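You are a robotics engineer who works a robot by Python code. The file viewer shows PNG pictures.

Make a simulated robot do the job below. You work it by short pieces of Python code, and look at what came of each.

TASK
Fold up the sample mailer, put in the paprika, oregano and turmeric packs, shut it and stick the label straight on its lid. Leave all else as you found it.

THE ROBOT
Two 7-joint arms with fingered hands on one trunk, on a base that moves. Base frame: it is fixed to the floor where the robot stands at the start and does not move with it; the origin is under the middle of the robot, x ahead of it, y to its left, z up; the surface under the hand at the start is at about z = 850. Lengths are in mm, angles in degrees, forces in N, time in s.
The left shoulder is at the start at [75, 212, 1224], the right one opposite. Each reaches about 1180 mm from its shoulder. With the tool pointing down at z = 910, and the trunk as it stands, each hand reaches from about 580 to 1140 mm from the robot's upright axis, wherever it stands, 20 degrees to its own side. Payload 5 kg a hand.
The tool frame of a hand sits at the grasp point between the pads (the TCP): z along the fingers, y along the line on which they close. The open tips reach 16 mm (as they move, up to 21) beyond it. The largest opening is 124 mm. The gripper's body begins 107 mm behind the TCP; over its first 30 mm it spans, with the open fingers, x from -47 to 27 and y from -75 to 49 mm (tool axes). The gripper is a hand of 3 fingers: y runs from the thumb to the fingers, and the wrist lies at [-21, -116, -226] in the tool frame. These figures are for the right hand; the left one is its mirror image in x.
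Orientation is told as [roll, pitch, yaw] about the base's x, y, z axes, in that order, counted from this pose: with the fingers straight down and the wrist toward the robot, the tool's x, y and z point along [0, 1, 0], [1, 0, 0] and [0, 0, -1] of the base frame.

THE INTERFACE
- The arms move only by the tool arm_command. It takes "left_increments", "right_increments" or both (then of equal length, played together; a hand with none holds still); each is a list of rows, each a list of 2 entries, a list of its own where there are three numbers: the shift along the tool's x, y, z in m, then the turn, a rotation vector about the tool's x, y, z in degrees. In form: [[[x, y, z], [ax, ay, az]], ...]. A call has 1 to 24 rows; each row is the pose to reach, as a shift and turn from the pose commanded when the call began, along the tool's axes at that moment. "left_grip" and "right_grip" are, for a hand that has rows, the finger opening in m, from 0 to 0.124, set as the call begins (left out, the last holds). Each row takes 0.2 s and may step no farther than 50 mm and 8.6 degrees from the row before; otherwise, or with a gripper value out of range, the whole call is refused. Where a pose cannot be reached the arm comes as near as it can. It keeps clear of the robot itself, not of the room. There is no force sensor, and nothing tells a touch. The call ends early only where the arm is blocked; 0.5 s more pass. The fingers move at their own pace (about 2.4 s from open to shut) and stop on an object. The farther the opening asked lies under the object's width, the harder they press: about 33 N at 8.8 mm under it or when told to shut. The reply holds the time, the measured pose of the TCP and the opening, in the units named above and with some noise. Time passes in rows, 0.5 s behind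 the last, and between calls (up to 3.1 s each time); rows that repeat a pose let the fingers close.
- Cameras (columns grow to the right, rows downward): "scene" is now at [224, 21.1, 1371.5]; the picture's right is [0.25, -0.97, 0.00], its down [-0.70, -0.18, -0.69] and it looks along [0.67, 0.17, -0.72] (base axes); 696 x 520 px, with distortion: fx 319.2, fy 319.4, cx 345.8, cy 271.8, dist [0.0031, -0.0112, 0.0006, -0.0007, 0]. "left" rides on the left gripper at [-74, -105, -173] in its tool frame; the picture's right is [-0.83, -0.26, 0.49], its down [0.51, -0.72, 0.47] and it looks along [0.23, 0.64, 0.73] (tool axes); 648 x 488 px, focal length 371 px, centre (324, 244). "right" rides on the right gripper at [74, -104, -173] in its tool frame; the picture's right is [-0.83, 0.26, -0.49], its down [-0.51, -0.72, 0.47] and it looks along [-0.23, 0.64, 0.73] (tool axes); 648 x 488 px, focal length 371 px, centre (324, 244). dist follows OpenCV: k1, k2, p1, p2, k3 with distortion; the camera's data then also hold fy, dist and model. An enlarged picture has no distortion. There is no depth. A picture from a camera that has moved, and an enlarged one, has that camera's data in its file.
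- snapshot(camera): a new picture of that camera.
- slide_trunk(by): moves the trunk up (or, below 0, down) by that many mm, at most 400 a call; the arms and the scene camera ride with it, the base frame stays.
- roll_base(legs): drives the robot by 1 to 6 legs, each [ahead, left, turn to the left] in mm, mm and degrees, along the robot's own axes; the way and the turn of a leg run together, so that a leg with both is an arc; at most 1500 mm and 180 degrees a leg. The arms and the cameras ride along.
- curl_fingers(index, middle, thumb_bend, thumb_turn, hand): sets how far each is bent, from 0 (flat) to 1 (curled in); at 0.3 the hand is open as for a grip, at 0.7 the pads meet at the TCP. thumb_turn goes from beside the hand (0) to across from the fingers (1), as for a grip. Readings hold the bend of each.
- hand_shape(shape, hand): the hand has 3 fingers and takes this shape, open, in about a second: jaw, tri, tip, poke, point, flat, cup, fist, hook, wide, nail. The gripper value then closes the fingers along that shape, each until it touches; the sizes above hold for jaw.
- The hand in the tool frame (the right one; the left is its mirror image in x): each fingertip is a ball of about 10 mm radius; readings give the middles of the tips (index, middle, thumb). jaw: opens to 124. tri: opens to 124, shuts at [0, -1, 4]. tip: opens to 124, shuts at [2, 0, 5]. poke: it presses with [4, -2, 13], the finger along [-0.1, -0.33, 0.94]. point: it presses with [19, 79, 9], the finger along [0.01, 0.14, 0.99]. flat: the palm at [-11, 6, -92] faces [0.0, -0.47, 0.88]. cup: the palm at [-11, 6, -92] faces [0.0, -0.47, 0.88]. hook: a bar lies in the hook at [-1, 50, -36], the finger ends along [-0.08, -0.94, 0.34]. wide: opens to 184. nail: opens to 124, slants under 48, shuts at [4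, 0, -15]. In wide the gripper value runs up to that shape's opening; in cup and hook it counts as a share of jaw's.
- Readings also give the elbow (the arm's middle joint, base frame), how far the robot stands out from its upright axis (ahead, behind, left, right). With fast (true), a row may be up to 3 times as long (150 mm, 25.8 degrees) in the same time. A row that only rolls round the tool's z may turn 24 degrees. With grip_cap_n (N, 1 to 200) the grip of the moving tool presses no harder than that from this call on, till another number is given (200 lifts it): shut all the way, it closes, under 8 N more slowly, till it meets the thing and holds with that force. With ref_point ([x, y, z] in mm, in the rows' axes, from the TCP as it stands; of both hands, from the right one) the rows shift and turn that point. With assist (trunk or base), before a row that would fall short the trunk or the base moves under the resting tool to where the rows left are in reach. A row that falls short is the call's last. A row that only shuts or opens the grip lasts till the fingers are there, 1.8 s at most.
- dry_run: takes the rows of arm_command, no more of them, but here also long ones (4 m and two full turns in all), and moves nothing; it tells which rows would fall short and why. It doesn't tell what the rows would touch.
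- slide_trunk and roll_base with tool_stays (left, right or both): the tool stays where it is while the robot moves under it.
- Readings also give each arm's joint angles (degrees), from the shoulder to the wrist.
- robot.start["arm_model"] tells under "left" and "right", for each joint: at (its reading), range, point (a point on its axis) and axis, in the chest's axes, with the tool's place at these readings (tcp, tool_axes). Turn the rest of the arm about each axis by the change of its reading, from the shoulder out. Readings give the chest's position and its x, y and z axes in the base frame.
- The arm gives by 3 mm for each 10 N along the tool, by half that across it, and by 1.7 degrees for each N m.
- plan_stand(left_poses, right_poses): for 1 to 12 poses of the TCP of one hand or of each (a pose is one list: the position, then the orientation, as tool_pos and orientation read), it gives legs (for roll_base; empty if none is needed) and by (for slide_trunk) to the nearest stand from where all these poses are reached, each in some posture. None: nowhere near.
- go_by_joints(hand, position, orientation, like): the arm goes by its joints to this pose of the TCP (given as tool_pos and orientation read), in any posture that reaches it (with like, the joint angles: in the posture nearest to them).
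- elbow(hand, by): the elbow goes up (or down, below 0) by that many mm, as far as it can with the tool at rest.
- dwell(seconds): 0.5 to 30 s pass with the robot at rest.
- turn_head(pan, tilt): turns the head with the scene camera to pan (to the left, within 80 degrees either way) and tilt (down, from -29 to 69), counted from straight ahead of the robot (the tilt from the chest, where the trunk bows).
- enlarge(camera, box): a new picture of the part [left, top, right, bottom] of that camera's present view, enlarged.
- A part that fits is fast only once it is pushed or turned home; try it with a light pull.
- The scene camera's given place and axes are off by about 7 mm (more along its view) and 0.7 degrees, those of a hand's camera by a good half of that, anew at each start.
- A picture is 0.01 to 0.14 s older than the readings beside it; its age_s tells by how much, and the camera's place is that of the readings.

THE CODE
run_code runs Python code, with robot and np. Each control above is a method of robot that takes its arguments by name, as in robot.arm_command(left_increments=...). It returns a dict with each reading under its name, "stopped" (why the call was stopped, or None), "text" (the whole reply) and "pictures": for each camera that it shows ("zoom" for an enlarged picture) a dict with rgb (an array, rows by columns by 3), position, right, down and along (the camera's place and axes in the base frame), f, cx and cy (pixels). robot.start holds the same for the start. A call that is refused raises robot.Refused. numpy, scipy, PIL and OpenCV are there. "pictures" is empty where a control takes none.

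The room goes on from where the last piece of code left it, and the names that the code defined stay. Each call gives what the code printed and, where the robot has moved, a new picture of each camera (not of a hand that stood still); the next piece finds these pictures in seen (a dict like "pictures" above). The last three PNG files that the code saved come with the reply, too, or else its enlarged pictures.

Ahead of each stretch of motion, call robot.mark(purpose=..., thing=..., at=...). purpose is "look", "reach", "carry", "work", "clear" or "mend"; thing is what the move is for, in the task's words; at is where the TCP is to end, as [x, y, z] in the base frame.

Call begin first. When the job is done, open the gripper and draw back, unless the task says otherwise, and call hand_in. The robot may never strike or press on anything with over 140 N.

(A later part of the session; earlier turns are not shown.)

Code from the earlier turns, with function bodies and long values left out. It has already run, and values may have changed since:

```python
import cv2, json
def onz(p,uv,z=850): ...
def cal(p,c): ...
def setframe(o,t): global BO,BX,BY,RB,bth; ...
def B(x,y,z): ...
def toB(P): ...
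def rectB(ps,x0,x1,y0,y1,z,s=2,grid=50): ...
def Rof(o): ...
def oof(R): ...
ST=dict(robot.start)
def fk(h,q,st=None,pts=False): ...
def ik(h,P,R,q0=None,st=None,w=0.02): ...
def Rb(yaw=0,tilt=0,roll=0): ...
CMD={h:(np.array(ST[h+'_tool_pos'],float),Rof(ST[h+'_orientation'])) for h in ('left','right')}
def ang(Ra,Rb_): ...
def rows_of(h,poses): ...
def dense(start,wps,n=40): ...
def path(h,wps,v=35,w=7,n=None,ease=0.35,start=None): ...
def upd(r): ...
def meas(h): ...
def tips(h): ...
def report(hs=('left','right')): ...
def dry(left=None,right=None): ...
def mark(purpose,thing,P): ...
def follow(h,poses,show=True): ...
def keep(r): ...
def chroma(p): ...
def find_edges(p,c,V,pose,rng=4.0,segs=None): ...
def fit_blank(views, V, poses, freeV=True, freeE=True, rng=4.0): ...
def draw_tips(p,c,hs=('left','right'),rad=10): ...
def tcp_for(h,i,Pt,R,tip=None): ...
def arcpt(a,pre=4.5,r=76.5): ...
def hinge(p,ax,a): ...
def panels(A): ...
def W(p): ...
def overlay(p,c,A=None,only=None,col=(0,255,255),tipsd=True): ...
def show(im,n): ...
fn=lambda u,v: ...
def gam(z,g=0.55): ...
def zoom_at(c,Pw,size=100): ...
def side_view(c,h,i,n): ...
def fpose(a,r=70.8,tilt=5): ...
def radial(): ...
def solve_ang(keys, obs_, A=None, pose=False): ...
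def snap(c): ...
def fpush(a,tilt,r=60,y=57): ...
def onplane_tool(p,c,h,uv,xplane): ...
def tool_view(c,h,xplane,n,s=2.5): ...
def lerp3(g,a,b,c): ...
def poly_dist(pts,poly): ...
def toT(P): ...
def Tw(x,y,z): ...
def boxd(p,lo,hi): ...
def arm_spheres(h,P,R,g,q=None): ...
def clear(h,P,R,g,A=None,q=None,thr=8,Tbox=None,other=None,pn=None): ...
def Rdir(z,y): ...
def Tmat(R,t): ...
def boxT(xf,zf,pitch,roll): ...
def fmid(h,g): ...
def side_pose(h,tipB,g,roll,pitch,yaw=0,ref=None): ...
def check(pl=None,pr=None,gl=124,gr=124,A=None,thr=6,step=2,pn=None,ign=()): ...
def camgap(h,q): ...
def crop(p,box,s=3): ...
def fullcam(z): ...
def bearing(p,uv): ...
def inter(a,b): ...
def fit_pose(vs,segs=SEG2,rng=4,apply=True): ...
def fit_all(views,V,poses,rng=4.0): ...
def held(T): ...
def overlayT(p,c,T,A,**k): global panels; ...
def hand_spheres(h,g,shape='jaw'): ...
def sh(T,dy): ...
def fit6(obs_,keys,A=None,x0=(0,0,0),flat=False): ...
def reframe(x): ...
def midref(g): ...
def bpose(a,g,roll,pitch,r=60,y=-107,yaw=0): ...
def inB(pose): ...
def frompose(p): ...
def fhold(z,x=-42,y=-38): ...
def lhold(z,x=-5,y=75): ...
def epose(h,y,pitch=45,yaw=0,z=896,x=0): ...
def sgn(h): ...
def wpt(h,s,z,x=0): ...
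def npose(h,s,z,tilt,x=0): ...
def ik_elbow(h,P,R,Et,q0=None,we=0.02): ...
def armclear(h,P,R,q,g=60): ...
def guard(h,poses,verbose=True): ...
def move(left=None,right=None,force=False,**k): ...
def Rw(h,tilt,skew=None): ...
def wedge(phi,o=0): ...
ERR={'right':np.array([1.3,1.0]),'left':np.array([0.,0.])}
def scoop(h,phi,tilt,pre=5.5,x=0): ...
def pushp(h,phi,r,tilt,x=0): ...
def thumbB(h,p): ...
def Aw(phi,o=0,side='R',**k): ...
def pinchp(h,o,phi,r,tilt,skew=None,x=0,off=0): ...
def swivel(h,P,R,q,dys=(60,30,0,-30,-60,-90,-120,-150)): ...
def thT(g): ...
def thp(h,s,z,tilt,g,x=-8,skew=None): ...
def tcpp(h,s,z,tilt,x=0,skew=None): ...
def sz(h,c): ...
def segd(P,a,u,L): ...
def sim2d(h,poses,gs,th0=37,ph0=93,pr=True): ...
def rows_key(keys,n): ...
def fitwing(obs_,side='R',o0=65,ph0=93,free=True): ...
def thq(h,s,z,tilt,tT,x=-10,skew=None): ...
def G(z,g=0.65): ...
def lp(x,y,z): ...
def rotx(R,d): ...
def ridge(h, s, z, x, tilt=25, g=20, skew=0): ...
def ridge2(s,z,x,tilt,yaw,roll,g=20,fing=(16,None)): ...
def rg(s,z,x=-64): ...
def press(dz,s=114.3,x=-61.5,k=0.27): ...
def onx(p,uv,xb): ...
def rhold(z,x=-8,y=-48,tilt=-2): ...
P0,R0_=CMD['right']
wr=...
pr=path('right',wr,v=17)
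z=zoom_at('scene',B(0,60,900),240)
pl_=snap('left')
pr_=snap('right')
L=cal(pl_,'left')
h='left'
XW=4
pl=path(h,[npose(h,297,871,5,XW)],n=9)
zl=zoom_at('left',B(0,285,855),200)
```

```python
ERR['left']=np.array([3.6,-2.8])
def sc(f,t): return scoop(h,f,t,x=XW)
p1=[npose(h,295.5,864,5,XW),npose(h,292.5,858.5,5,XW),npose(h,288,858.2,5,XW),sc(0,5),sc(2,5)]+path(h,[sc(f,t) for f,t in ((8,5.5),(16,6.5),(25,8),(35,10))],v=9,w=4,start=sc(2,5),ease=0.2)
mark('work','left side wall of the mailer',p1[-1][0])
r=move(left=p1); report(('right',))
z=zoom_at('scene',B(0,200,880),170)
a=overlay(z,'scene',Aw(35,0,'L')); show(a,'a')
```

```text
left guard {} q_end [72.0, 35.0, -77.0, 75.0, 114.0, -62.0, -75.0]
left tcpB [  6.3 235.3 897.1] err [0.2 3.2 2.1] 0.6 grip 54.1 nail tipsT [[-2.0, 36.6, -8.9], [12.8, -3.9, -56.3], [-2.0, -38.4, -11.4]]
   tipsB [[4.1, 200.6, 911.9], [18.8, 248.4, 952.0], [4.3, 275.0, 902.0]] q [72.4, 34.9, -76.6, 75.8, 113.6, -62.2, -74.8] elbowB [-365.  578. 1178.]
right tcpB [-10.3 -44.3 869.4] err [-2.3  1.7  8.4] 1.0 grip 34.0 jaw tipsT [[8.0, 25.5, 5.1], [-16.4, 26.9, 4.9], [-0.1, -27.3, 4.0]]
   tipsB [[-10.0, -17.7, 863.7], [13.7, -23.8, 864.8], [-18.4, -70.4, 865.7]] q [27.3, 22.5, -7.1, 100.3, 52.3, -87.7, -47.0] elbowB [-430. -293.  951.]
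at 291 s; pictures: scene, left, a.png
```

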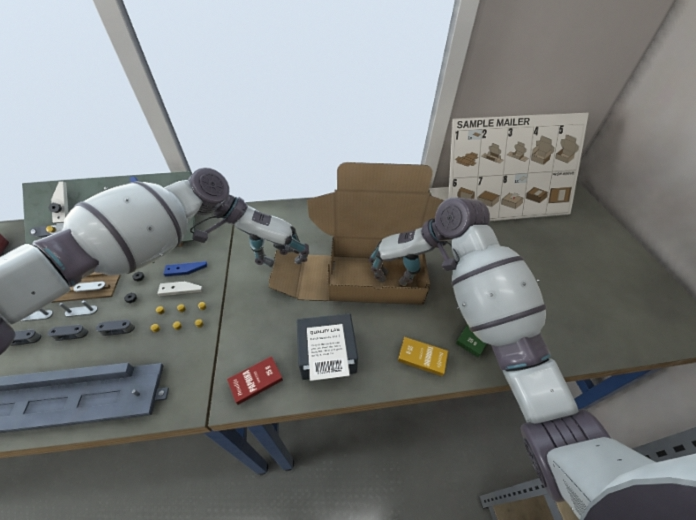

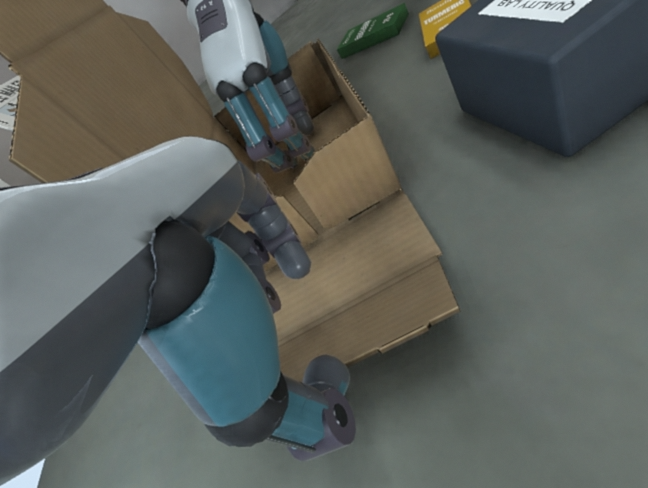

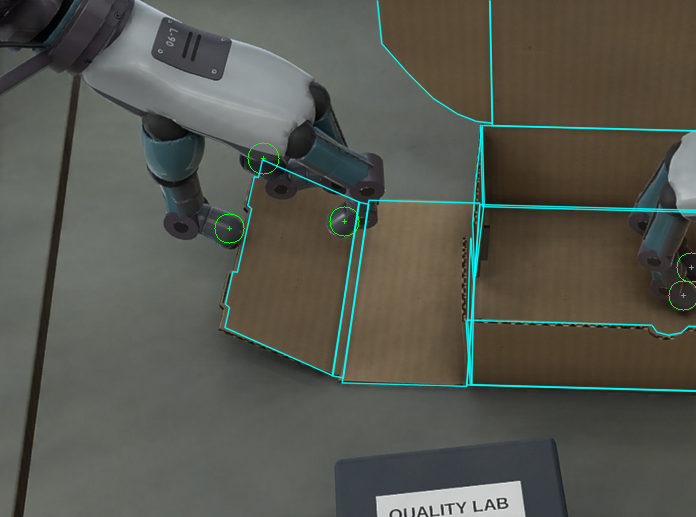

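```python
ERR['left']=np.array([2.8,-2.2])
w2=[sc(f,t) for f,t in ((45,12),(55,14.5),(65,17),(75,20),(85,23),(95,26),(105,29),(115,32))]+[pushp(h,124,68,33,XW),pushp(h,133,63,34,XW),pushp(h,141,60,35,XW)]
p2=path(h,w2,v=12,w=4)
check(pl=p2[-5:],gl=54,gr=34,A=Aw(130,0,'L'),thr=10,step=1,ign=('thumb_tip/iL',))
r=move(left=p2)
z=zoom_at('scene',B(0,170,880),150)
a=overlay(z,'scene',Aw(141,0,'L')); show(a,'a')
zl=zoom_at('left',B(-74,200,856),110); show(G(zl),'b')
```

```text
n 5 {'L:thumb/iL': (4.0, 4)}
   left [62.0, 28.0, -65.0, 71.0, 130.0, -62.0, -88.0] elbow [-374.  526. 1103.]
left guard {} q_end [62.0, 28.0, -65.0, 71.0, 130.0, -62.0, -88.0]
left tcpB [  7.1 128.4 916.2] err [1.  1.4 2.3] 0.5 grip 54.1 nail tipsT [[-2.0, 36.6, -8.9], [12.8, -3.9, -56.3], [-2.0, -38.4, -11.4]]
   tipsB [[4.9, 103.3, 944.3], [19.6, 163.6, 960.4], [5.1, 166.5, 903.8]] q [62.8, 28.4, -66.1, 70.9, 130.8, -61.2, -88.4] elbowB [-370.  528. 1111.]
at 294 s; pictures: scene, left, a.png, b.png
```

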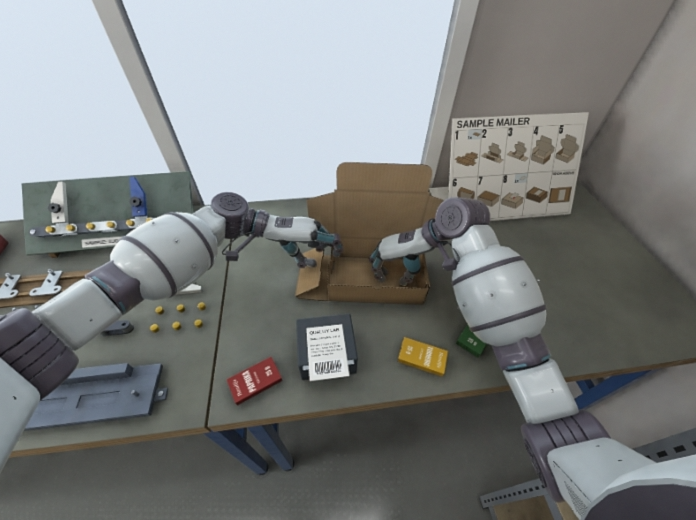

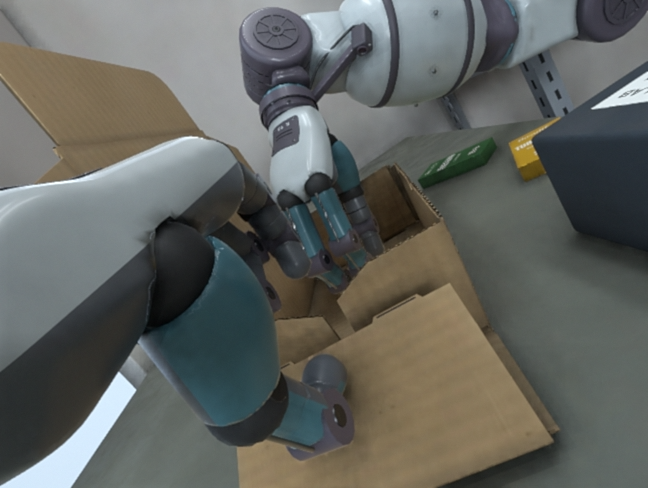

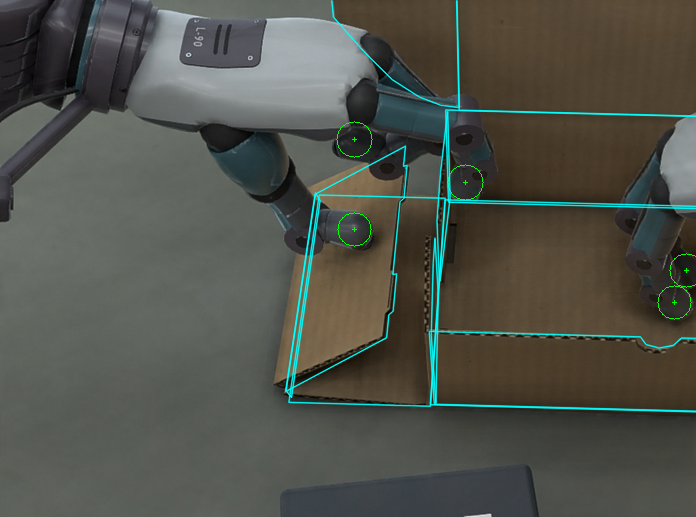

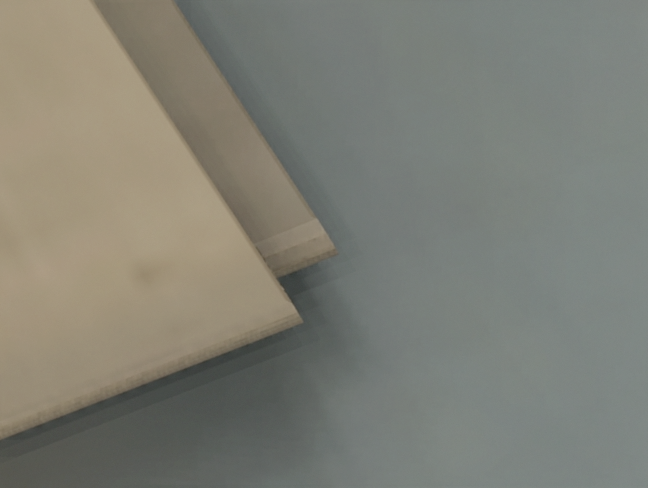

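```python
w4=[pushp(h,128,61,33,XW),pushp(h,110,64,29,XW),pushp(h,90,68,23,XW),pinchp(h,0,78,88,14,0,x=XW-3)]
p4=path(h,w4,v=20,w=6)
mark('reach','left side wall of the mailer',w4[-1][0])
r=move(left=p4,quiet=True)
r=upd(robot.hand_shape(shape='jaw',hand='left')); report(('left',))
z=zoom_at('scene',B(0,190,890),150)
a=overlay(z,'scene',Aw(78,0,'L')); show(a,'a')
pl_=snap('left'); show(cv2.resize(overlay(pl_,'left',Aw(78,0,'L')),None,fx=1.5,fy=1.5),'b')
```

```text
left guard {} q_end [74.0, 37.0, -75.0, 79.0, 118.0, -63.0, -74.0]
left tcpB [  1.6 226.1 943.2] err [0.6 0.1 0. ] 0.1 grip 112.5 jaw tipsT [[-8.0, 68.7, 3.3], [16.4, 63.9, 5.3], [-0.6, -70.7, 2.8]]
   tipsB [[-6.5, 158.7, 956.5], [17.9, 162.8, 953.4], [1.1, 294.1, 923.5]] q [73.1, 36.6, -74.3, 79.1, 117.4, -62.9, -73.8] elbowB [-367.  587. 1189.]
at 297 s; pictures: scene, left, a.png, b.png
```

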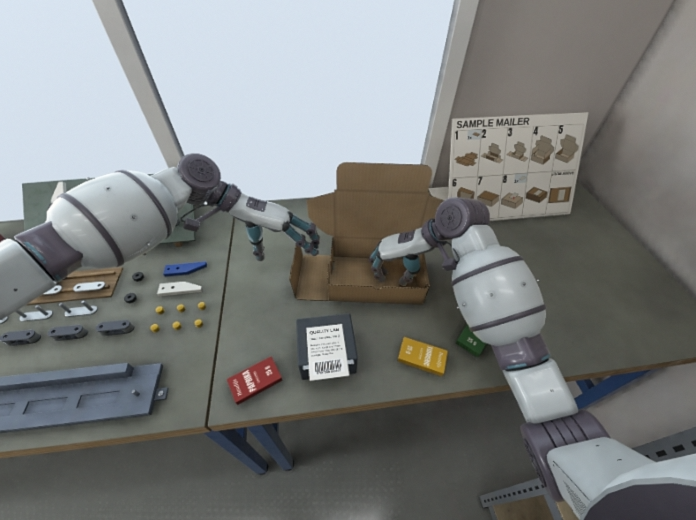

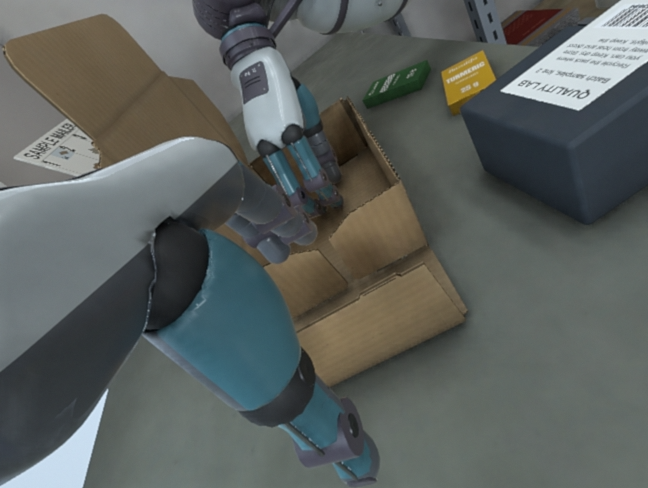

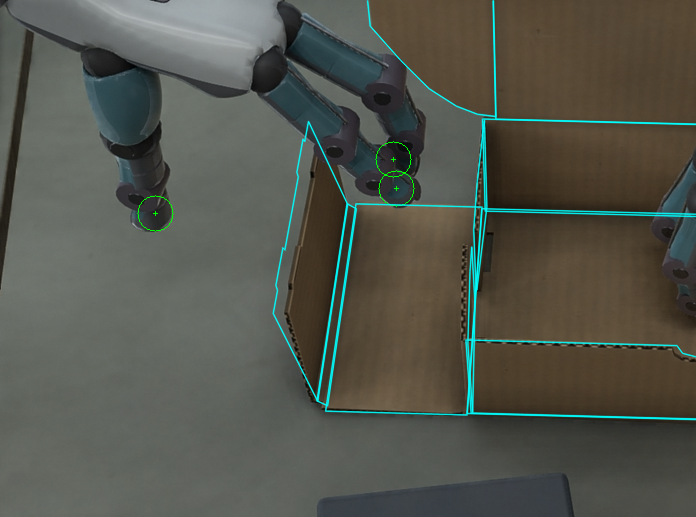

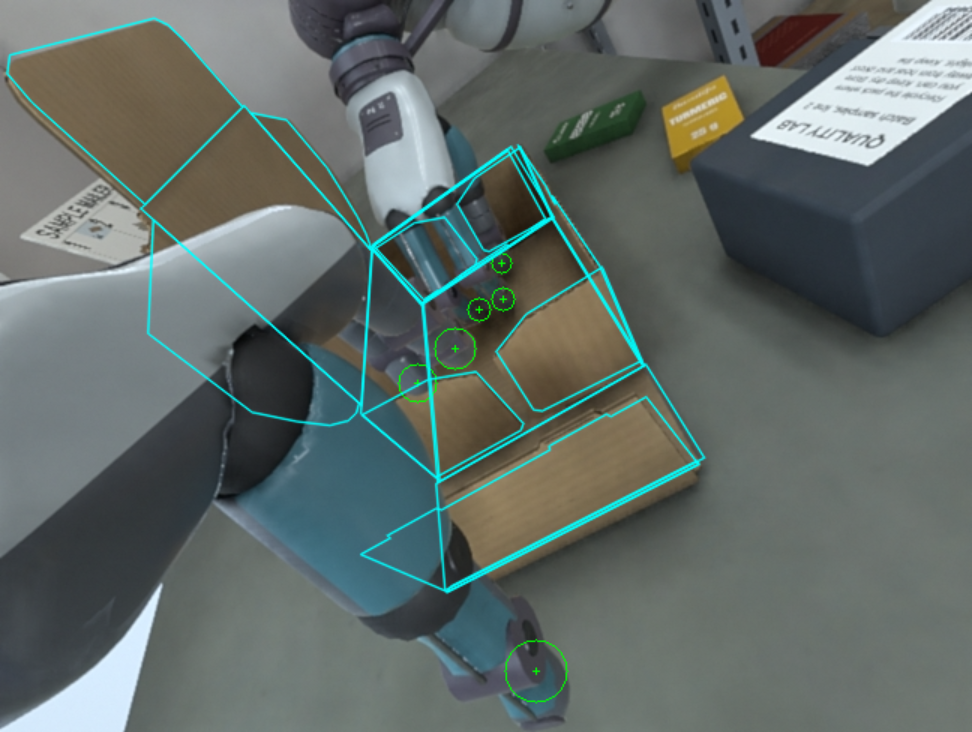

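```python
ERR['left']=np.array([1.8,-1.0])
w5=[pinchp(h,0,87,45,4,0,x=0)]
p5=path(h,w5,n=9)
w6=[pinchp(h,80*t,86-22*t,45,4-28*t,0,x=0,off=-3) for t in np.linspace(0.1,1,10)]
p6=path(h,w6,v=12,w=3.5,start=w5[-1])
check(pl=p5+p6,gl=[60,2,2],gr=34,A=lambda t:Aw(86-22*max(0,2*t-1),80*max(0,2*t-1),'L'),thr=15,ign=('/iL',))
mark('reach','left side wall of the mailer',w5[-1][0])
r=move(left=p5+[p5[-1]]*6,lg=0)
```

```text
n 23 {'L:wrist/t': (12.0, 22)}
   left [90.0, 16.0, -94.0, 81.0, 89.0, -71.0, -35.0] elbow [-250.  451. 1281.]
left guard {} q_end [76.0, 33.0, -81.0, 80.0, 108.0, -61.0, -66.0]
left tcpB [-3.000e-01  2.075e+02  9.041e+02] err [-0.3 -0.5  0.4] 0.2 grip 24.3 jaw tipsT [[-8.1, 17.8, 4.1], [14.9, 19.2, 4.9], [0.1, -25.7, 3.8]]
   tipsB [[-8.4, 189.5, 901.3], [14.6, 188.0, 900.6], [-0.2, 232.9, 898.4]] q [75.5, 33.5, -80.7, 79.6, 108.1, -60.5, -66.5] elbowB [-348.  571. 1196.]
at 300 s; pictures: scene, left
```

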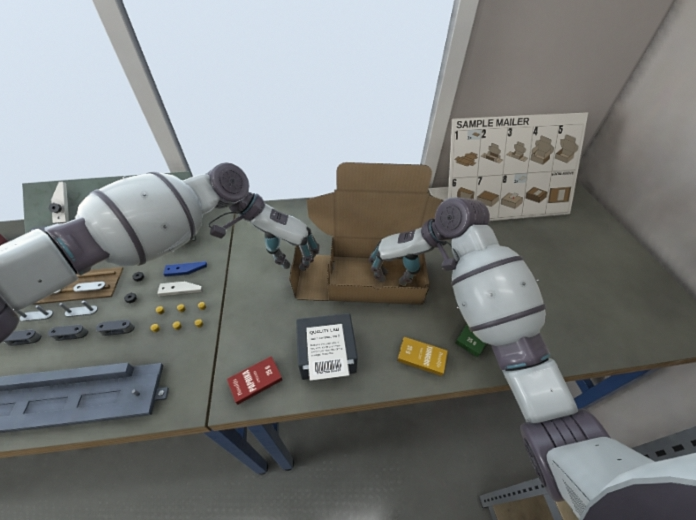

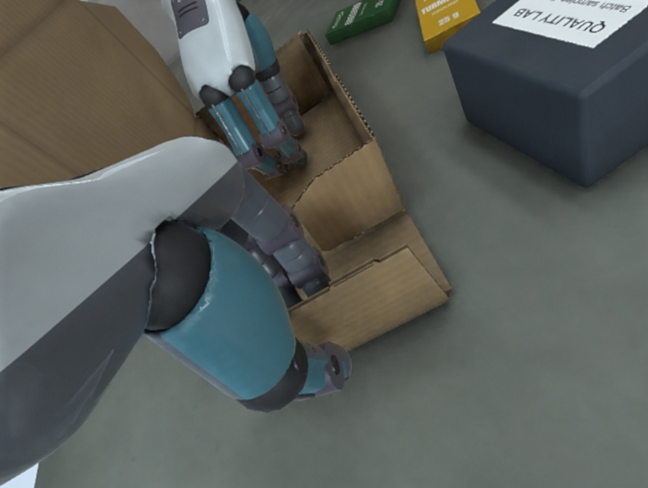

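```python
r=upd(robot.dwell(seconds=0.5)); report(('left',))
assert ST['left_grip_width']<6
mark('work','left side wall of the mailer',w6[-1][0])
p6=path(h,w6,v=12,w=3.5)
r=move(left=p6); report(('right',))
z=zoom_at('scene',B(0,110,910),170)
a=overlay(z,'scene',Aw(64,78,'L')); show(a,'a')
```

```text
left tcpB [  0.  207.2 904. ] err [ 0.  -0.8  0.3] 0.2 grip 0.0 jaw tipsT [[-8.5, 3.6, 4.8], [15.5, 5.9, 4.3], [-0.3, -12.0, 2.9]]
   tipsB [[-8.5, 203.2, 899.5], [15.5, 201.0, 900.1], [-0.3, 218.9, 900.2]] q [75.5, 33.5, -80.7, 79.5, 108.1, -60.4, -66.5] elbowB [-347.  569. 1196.]
left guard {} q_end [90.0, 16.0, -94.0, 81.0, 89.0, -71.0, -35.0]
left tcpB [ -1.5  92.9 967.9] err [-1.5 -0.3  6.7] 1.4 grip 0.0 jaw tipsT [[-7.8, 3.5, 4.8], [15.4, 5.5, 3.9], [0.9, -12.6, 3.3]]
   tipsB [[-9.2, 91.8, 962.0], [14.0, 89.7, 962.1], [-0.6, 105.7, 970.3]] q [91.7, 16.0, -95.4, 81.6, 89.2, -71.3, -34.5] elbowB [-248.  447. 1290.]
right tcpB [ -9.4 -47.2 870.3] err [-1.4 -1.2  9.3] 1.2 grip 34.2 jaw tipsT [[7.8, 26.5, 5.2], [-16.4, 26.9, 4.9], [-0.1, -27.3, 4.0]]
   tipsB [[-8.5, -19.7, 864.6], [14.6, -26.8, 865.8], [-17.7, -73.3, 866.5]] q [27.1, 22.4, -7.1, 100.2, 52.2, -87.5, -47.0] elbowB [-429. -293.  951.]
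at 305 s; pictures: scene, left, a.png
```

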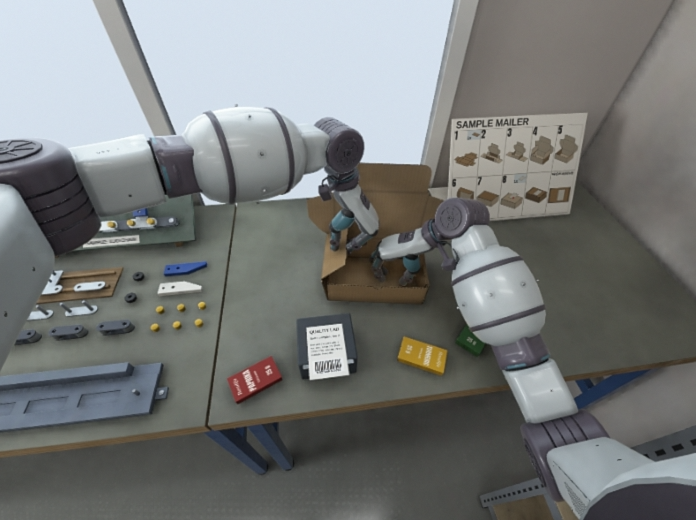

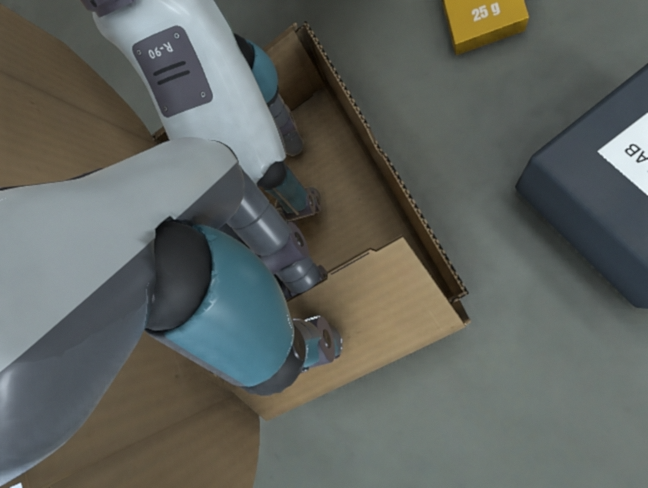

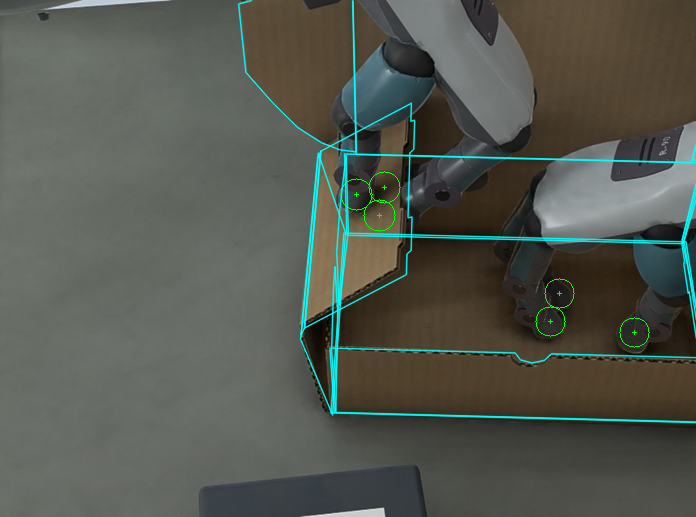

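```python
ERR['left']=np.array([1.5,-1.0])
p7=path(h,[tcpp(h,118,967,-10,1)],n=5)+path(h,[tcpp(h,138,967,12,2)],n=4,start=tcpp(h,118,967,-10,1),ease=0)+path(h,[thp(h,212,915,36,96,x=2)],n=4,start=tcpp(h,138,967,12,2),ease=0)
K1=rows_key([(0,212,915,36,96,2),(3,190,889,50,96,2),(5,172,893,52,96,2),(8,152,903,52,96,2),(10,142,908,50,96,2),(11,140,908.5,49,96,2)],11)
p8=[thp(h,s,z,t,g,x) for s,z,t,g,x in K1]
gl_=[min(96,(i+1)*10.) for i in range(len(p7))]
for t0,f0 in ((38,85),(44,82)):
    check(pl=p7[4:]+p8[:3],gl=gl_[4:]+[96]*3,gr=34,A=Aw(f0,t0,'L'),thr=15,step=1)
sim2d(h,p8,[96]*11,th0=41,ph0=83)
guard(h,p7+p8)
check(pl=p8,gl=96,gr=34,A=lambda t:Aw(85,41+42*max(0,(t-0.25)/0.75),'L'),thr=15,step=1)
```

```text
n 12 {'L:thumb_tip/iL': (-1.0, 0), 'L:middle_tip/iL': (15.0, 8), 'L:thumb_tip/oL': (4.0, 11), 'L:thumb_tip/sL': (4.0, 11), 'L:index_tip/iL': (13.0, 11), 'L:index/iL': (12.0, 11)}
   left [56.0, 27.0, -56.0, 64.0, 141.0, -71.0, -97.0] elbow [-397.  515. 1075.]
n 12 {'L:thumb_tip/iL': (4.0, 0), 'L:index_tip/iL': (3.0, 11), 'L:middle_tip/iL': (5.0, 8), 'L:index/iL': (5.0, 11), 'L:thumb_tip/oL': (12.0, 11), 'L:thumb_tip/sL': (12.0, 11), 'L:middle/iL': (12.0, 11)}
   left [56.0, 27.0, -56.0, 64.0, 141.0, -71.0, -97.0] elbow [-397.  515. 1075.]
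g  96 th 41.0 rt 80 ph  83.0 psi 124.0 finger gap 10.8 r  96 above  -5 index_tip edge [137. 974.]
g  96 th 41.0 rt 80 ph  83.0 psi 124.0 finger gap  9.7 r  95 above  -6 index_tip edge [137. 974.]
g  96 th 41.0 rt 78 ph  83.0 psi 124.0 finger gap  7.3 r  94 above   1 index edge [137. 974.]
g  96 th 41.5 rt 72 ph  83.0 psi 124.5 finger gap 13.3 r 100 above  -2 index edge [136. 974.]
g  96 th 48.0 rt 66 ph  83.0 psi 131.0 finger gap 11.1 r  97 above  -2 index_tip edge [122. 975.]
g  96 th 54.5 rt 63 ph  83.0 psi 137.5 finger gap  9.4 r  95 above  -1 index_tip edge [108. 974.]
g  96 th 61.0 rt 61 ph  83.0 psi 144.0 finger gap  9.4 r  93 above  10 index_tip edge [ 94. 972.]
g  96 th 68.0 rt 60 ph  83.0 psi 151.0 finger gap 14.7 r  88 above  22 index_tip edge [ 79. 968.]
g  96 th 73.5 rt 59 ph  83.0 psi 156.5 finger gap 20.3 r  84 above  30 middle_tip edge [ 68. 963.]
g  96 th 79.0 rt 59 ph  83.0 psi 162.0 finger gap 27.3 r  80 above  38 index_tip edge [ 58. 958.]
g  96 th 80.5 rt 59 ph  83.0 psi 163.5 finger gap 27.9 r  80 above  39 index_tip edge [ 55. 956.]
left guard {'lefttable': 28} q_end [57.0, 25.0, -57.0, 69.0, 139.0, -66.0, -94.0]
n 11 {'L:index_tip/iL': (7.0, 2), 'L:middle_tip/iL': (9.0, 5), 'L:index/iL': (8.0, 2), 'L:thumb_tip/oL': (-1.0, 7), 'L:thumb_tip/sL': (5.0, 3), 'L:thumb_tip/iL': (9.0, 3), 'L:middle/iL': (15.0, 2), 'L:thumb_tip/beL': (11.0, 10), 'L:thumb_tip/feL': (13.0, 10)}
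   left [54.0, 23.0, -51.0, 69.0, 132.0, -68.0, -91.0] elbow [-395.  490. 1057.]
at 305 s; pictures: none, as the robot has not moved
```

```python
G1=106
p7=path(h,[tcpp(h,118,968,-10,1)],n=5)+path(h,[tcpp(h,136,968,12,2)],n=4,start=tcpp(h,118,968,-10,1),ease=0)+path(h,[thp(h,210,914,36,G1,x=2)],n=4,start=tcpp(h,136,968,12,2),ease=0)
K1=rows_key([(0,210,914,36,G1,2),(3,188,889,49,G1,2),(5,172,893,51,G1,2),(8,152,902,51,G1,2),(10,143,906,50,G1,2),(11,141.5,906.5,49.5,G1,2)],11)
p8=[thp(h,s,z,t,g,x) for s,z,t,g,x in K1]
mark('work','left side wall of the mailer',p8[-1][0])
r=move(left=p7+p8,lg=G1); report(('right',))
z=zoom_at('scene',B(0,100,910),150)
a=overlay(z,'scene',Aw(84,79,'L')); show(a,'a')
```

```text
left guard {'lefttable': 34} q_end [57.0, 25.0, -57.0, 69.0, 139.0, -66.0, -94.0]
left tcpB [  3.3 104.7 954.4] err [ 1.3  1.  -0.8] 0.3 grip 106.4 jaw tipsT [[-8.8, 63.6, 4.6], [15.8, 62.5, 5.3], [0.3, -64.9, 3.0]]
   tipsB [[-5.7, 60.0, 999.8], [18.9, 60.2, 998.6], [3.9, 144.5, 903.0]] q [57.2, 25.7, -57.7, 69.3, 139.5, -65.2, -94.3] elbowB [-384.  507. 1073.]
right tcpB [ -9.8 -46.6 869.8] err [-1.8 -0.6  8.8] 1.1 grip 34.5 jaw tipsT [[9.4, 27.2, 4.8], [-16.4, 26.9, 4.9], [-0.1, -27.3, 4.0]]
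   tipsB [[-10.3, -17.9, 864.4], [14.2, -26.0, 865.2], [-17.8, -72.7, 866.1]] q [27.3, 22.5, -7.1, 100.3, 52.3, -87.7, -47.0] elbowB [-432. -293.  951.]
at 310 s; pictures: scene, left, a.png
```

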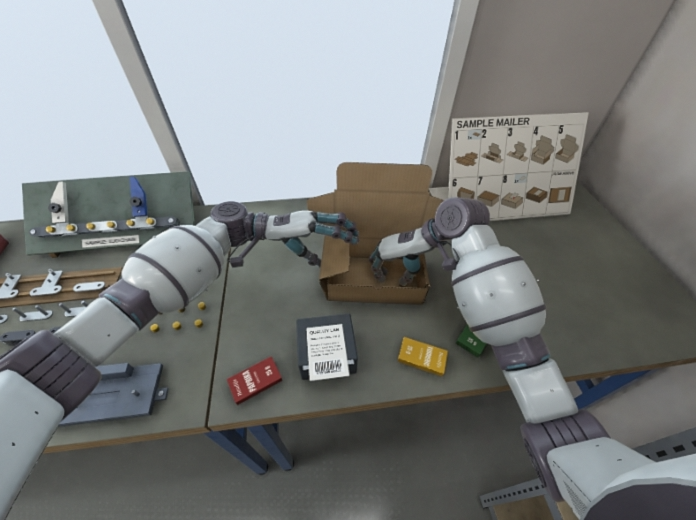

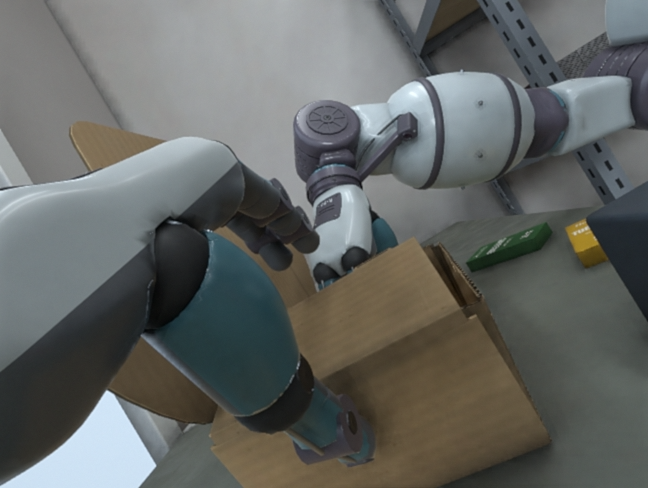

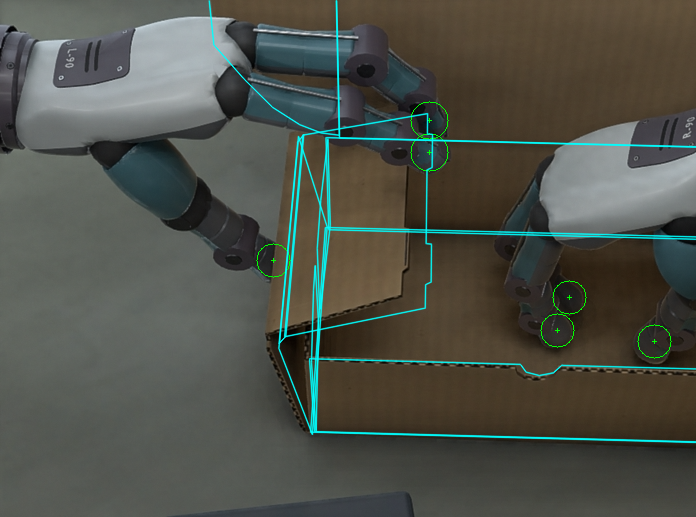

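```python
P0,R0_=CMD[h]
pa=[(P0+RB@np.array([0,-d,-d*1.2]),R0_) for d in (1.5,3,4,4,4)]
r=move(left=pa,lg=78)
z=zoom_at('scene',B(0,100,910),150)
a=overlay(z,'scene',Aw(84,85,'L')); show(a,'a')
zs=zoom_at('scene',B(-76,118,926),30); show(G(zs),'b')
```

```text
left guard {'lefttable': 47} q_end [57.0, 25.0, -58.0, 69.0, 139.0, -65.0, -94.0]
left tcpB [  1.8 100.1 950.4] err [-0.2  0.3 -0. ] 0.3 grip 88.7 jaw tipsT [[-7.8, 49.9, 4.9], [14.3, 51.9, 5.3], [-0.4, -54.9, 3.5]]
   tipsB [[-6.2, 64.0, 985.2], [15.9, 62.4, 986.6], [1.6, 133.0, 906.3]] q [56.8, 25.4, -57.7, 69.1, 139.3, -65.0, -94.5] elbowB [-388.  506. 1073.]
at 312 s; pictures: scene, left, a.png, b.png
```

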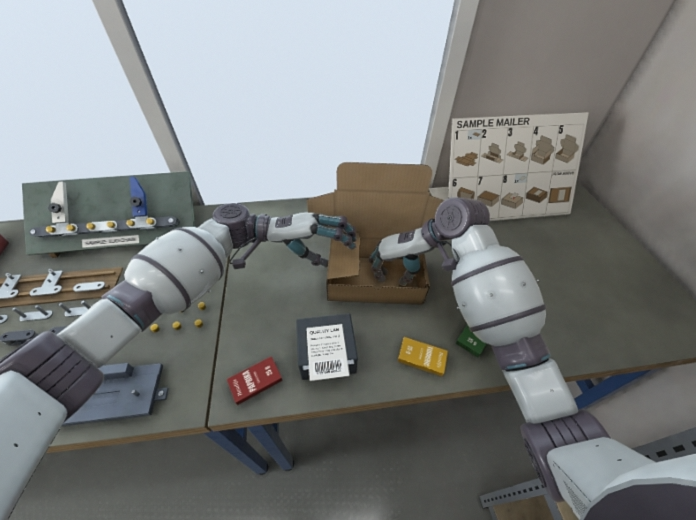

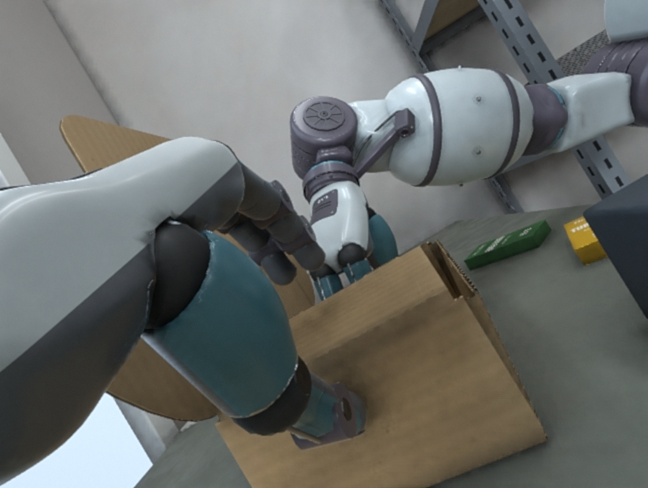

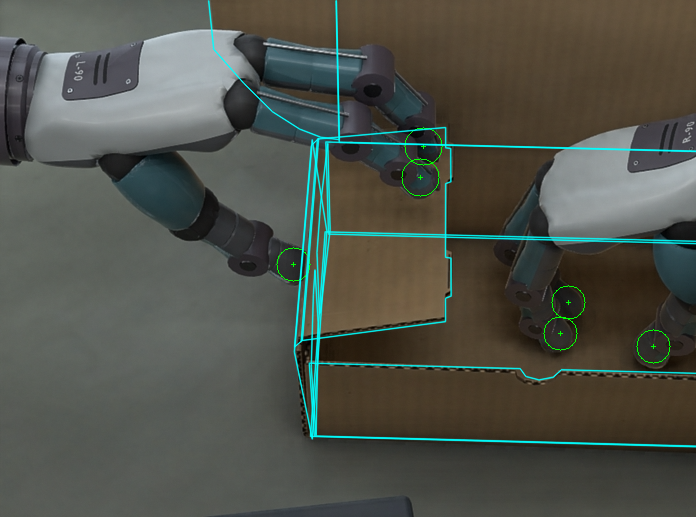

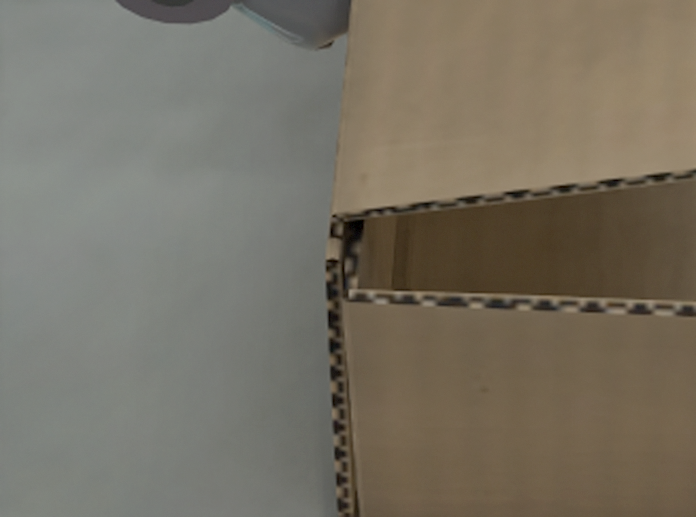

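```python
r=upd(robot.dwell(seconds=0.5)); report(('left',))
ty0=ST['left_fingertips'][2][1]
K3=rows_key([(0,130.5,908,49.5,ty0,2),(1,130.5,908,48,ty0+0.5,2),(4,130.5,907,38,ty0+9,2),(7,130.5,906,26,-37,2),(8,130.5,905.5,22,-36.5,2)],8)
pa=[thq(h,s,z,t,[0,ty,3.6],x) for s,z,t,ty,x in K3]
r=move(left=pa,lg=48)
z=zoom_at('scene',B(0,100,910),150)
a=overlay(z,'scene',Aw(105,88,'L')); show(a,'a')
```

```text
left tcpB [  1.9 100.2 950.6] err [-0.1  0.4  0.2] 0.3 grip 79.8 jaw tipsT [[-8.5, 47.3, 5.4], [15.5, 46.8, 4.3], [-0.2, -52.5, 3.6]]
   tipsB [[-6.8, 65.4, 983.1], [17.2, 66.6, 983.5], [1.9, 131.5, 908.3]] q [56.8, 25.4, -57.7, 69.2, 139.3, -65.0, -94.5] elbowB [-388.  506. 1073.]
left guard {'lefttable': 50} q_end [69.0, 28.0, -74.0, 77.0, 119.0, -56.0, -74.0]
left tcpB [  2.4 100.4 923.1] err [0.4 0.9 1.6] 0.3 grip 43.5 jaw tipsT [[-7.7, 26.8, 4.3], [15.4, 29.3, 5.3], [-0.2, -34.5, 2.8]]
   tipsB [[-5.3, 73.9, 929.0], [17.8, 71.2, 929.0], [2.2, 131.4, 907.7]] q [69.5, 28.3, -74.4, 77.4, 119.4, -55.5, -74.0] elbowB [-344.  529. 1150.]
at 315 s; pictures: scene, left, a.png
```

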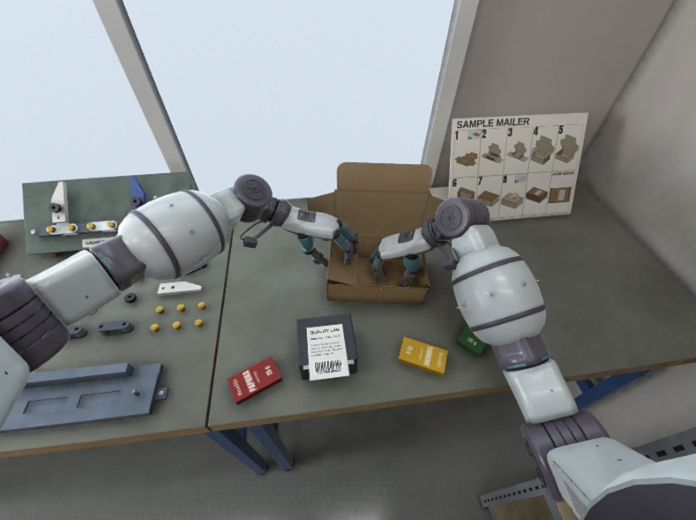

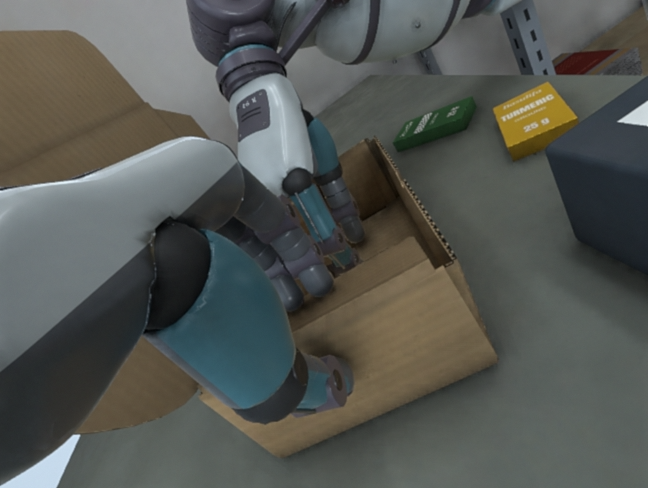

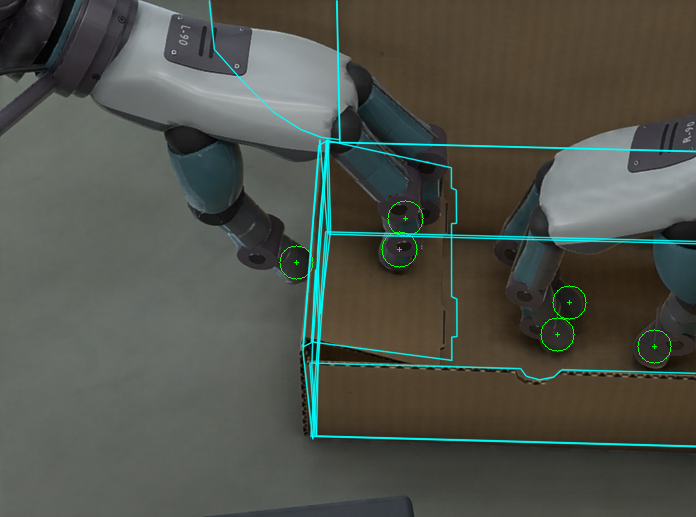

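```python
K3=rows_key([(0,130.5,905.5,22,-35,2),(5,129.5,903,0,-35,2)],5)
pa=[thq(h,s,z,t,[0,ty,3.6],x) for s,z,t,ty,x in K3]
r=move(left=pa)
ez=(meas(h)[0]-CMD[h][0])[2]
if ez<6:
    K3=rows_key([(0,129.5,903,0,-35,2),(1,129.5,901,-1,-34.5,2),(5,129.5,891,-3,-23,2)],5)
    pa=[thq(h,s,z,t,[0,ty,3.6],x) for s,z,t,ty,x in K3]
    r=move(left=pa,lg=24)
z=zoom_at('scene',B(0,100,900),150)
a=overlay(z,'scene',Aw(155,89,'L')); show(a,'a')
zs=zoom_at('scene',B(-76,118,926),30); show(G(zs),'b')
```

```text
left guard {} q_end [80.0, 24.0, -87.0, 80.0, 102.0, -56.0, -54.0]
left tcpB [  1.2  96.  906.4] err [-0.8  0.   0.8] 0.3 grip 40.3 jaw tipsT [[-8.1, 27.3, 5.4], [15.1, 27.9, 4.9], [-0.2, -35.9, 3.8]]
   tipsB [[-6.8, 68.7, 900.9], [16.4, 68.2, 901.4], [0.9, 131.9, 902.7]] q [80.4, 24.4, -87.7, 80.2, 102.2, -56.0, -53.7] elbowB [-295.  506. 1212.]
left guard {} q_end [81.0, 24.0, -89.0, 79.0, 101.0, -56.0, -53.0]
left tcpB [  1.9 109.5 894.6] err [-0.1  1.7  2.2] 0.4 grip 25.5 jaw tipsT [[-7.8, 15.8, 3.9], [15.3, 17.0, 3.3], [0.4, -22.3, 2.5]]
   tipsB [[-5.9, 94.0, 889.8], [17.2, 92.8, 890.4], [2.2, 131.9, 893.4]] q [81.0, 24.3, -89.8, 79.7, 100.6, -56.0, -53.1] elbowB [-292.  506. 1217.]
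at 318 s; pictures: scene, left, a.png, b.png
```

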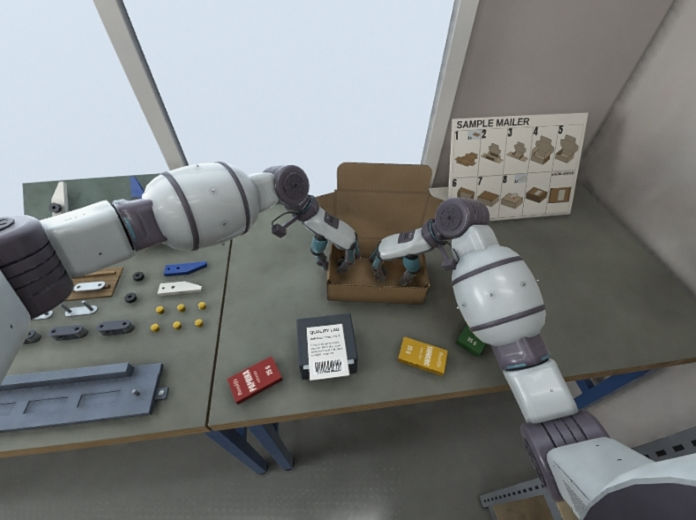

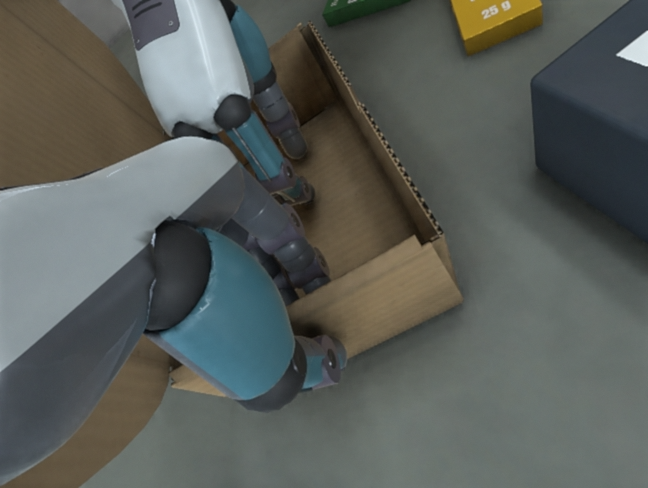

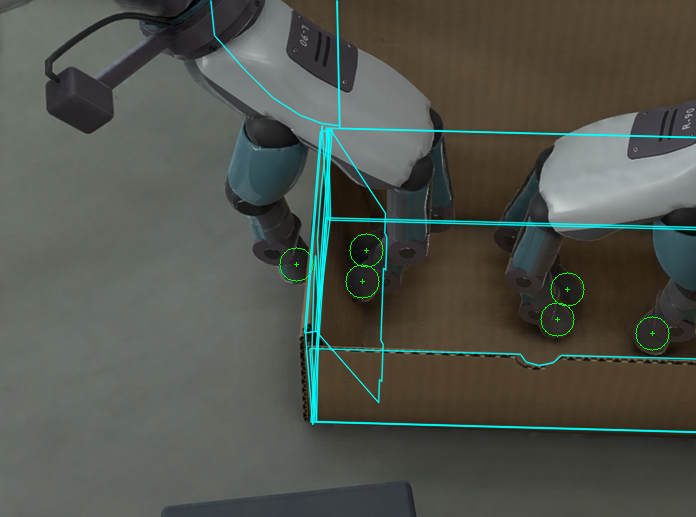

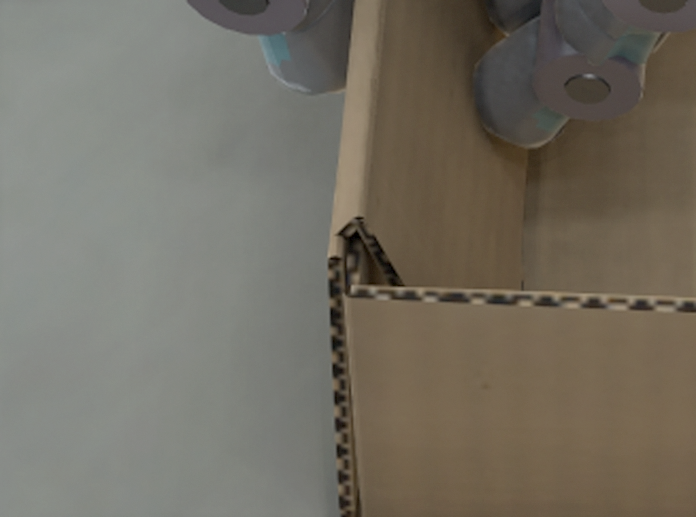

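```python
K4=rows_key([(0,107.8,892.4,-3,2),(1,109,890,-3,2),(4,115.5,882,-4,2),(8,116.5,872,-6,2)],8)
pa=[tcpp(h,s,z,t,x) for s,z,t,x in K4]
r=move(left=pa,lg=0); report(('right',))
zs=zoom_at('scene',B(-76,118,926),30); show(G(zs),'b')
zr=zoom_at('right',B(-20,114,865),170); show(G(zr,0.55),'a')
```

```text
left guard {} q_end [81.0, 23.0, -91.0, 78.0, 99.0, -56.0, -53.0]
left tcpB [  2.7 115.1 888.6] err [ 0.7 -1.4 16.6] 0.4 grip 13.2 jaw tipsT [[-5.9, 9.5, 2.2], [15.5, 8.9, 2.7], [1.4, -14.0, 0.1]]
   tipsB [[-3.1, 105.8, 885.4], [18.3, 106.6, 885.1], [4.0, 129.0, 889.9]] q [81.3, 23.7, -90.8, 79.0, 98.7, -56.9, -51.9] elbowB [-290.  504. 1218.]
right tcpB [-11.2 -47.4 870.7] err [-3.2 -1.4  9.7] 1.2 grip 33.2 jaw tipsT [[7.2, 27.0, 5.1], [-16.4, 26.9, 4.9], [-0.1, -27.3, 4.0]]
   tipsB [[-9.5, -19.6, 865.1], [12.9, -27.0, 866.2], [-19.4, -73.5, 866.9]] q [27.1, 22.4, -7.1, 100.1, 52.1, -87.3, -47.0] elbowB [-428. -289.  949.]
at 320 s; pictures: scene, left, b.png, a.png
```

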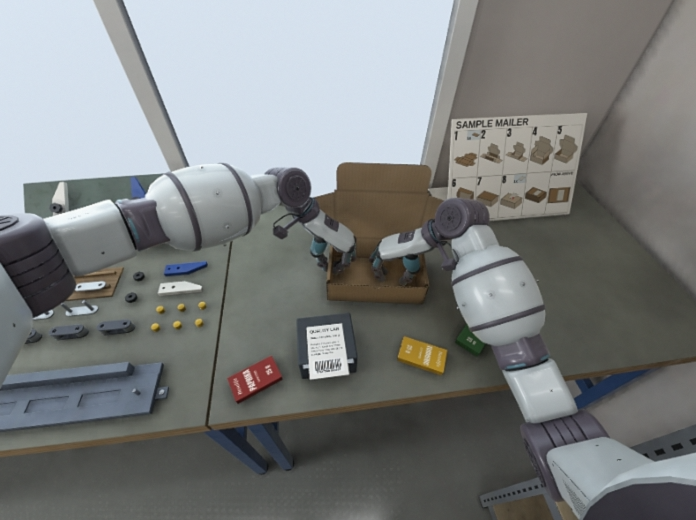

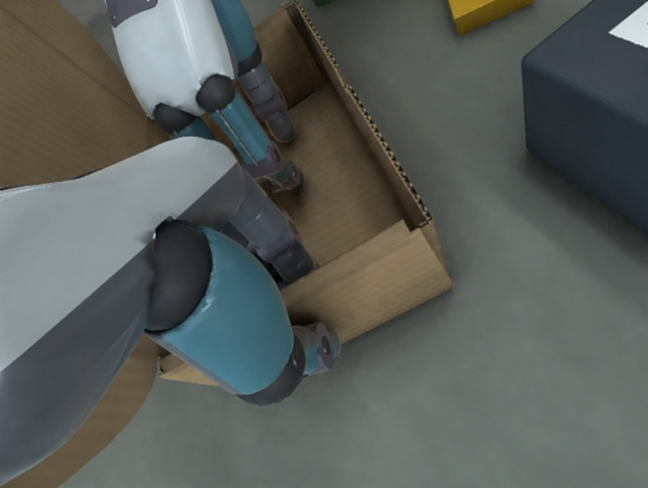

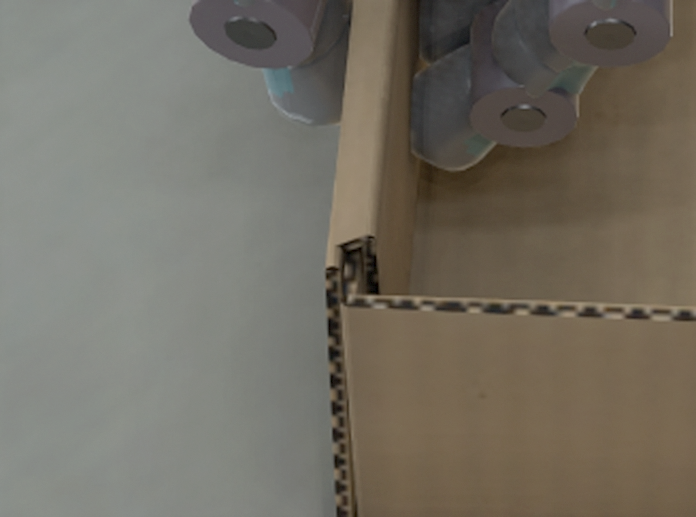

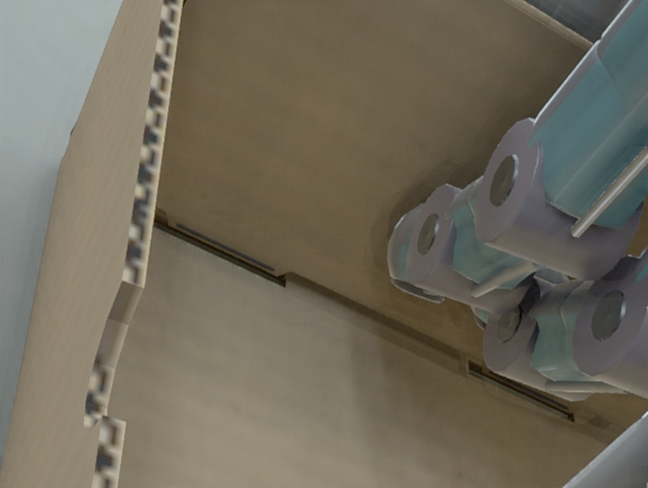

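```python
K4=rows_key([(0,116.5,872,-6,2),(5,117.5,869.5,-17,2)],5)
pa=[tcpp(h,s,z,t,x) for s,z,t,x in K4]
check(pl=pa,gl=8,gr=34,A=Aw(180,90,'L'),thr=12,step=1,ign=('_tip/',))
```

```text
n 5 {'L:thumb/feL': (7.0, 4), 'L:thumb/beL': (4.0, 4), 'L:wrist/lfL': (9.0, 3), 'L:thumb/oL': (4.0, 4), 'L:index/iL': (12.0, 0), 'L:middle/base': (6.0, 4), 'L:index/base': (7.0, 4), 'L:thumb/sL': (5.0, 4), 'L:thumb/iL': (9.0, 4), 'L:thumb_base/sL': (8.0, 4), 'L:middle/table': (9.0, 4), 'L:index/table': (10.0, 4), 'L:thumb_base/oL': (8.0, 4)}
   left [84.0, 19.0, -97.0, 77.0, 92.0, -61.0, -45.0] elbow [-273.  470. 1237.]
at 320 s; pictures: none, as the robot has not moved
```

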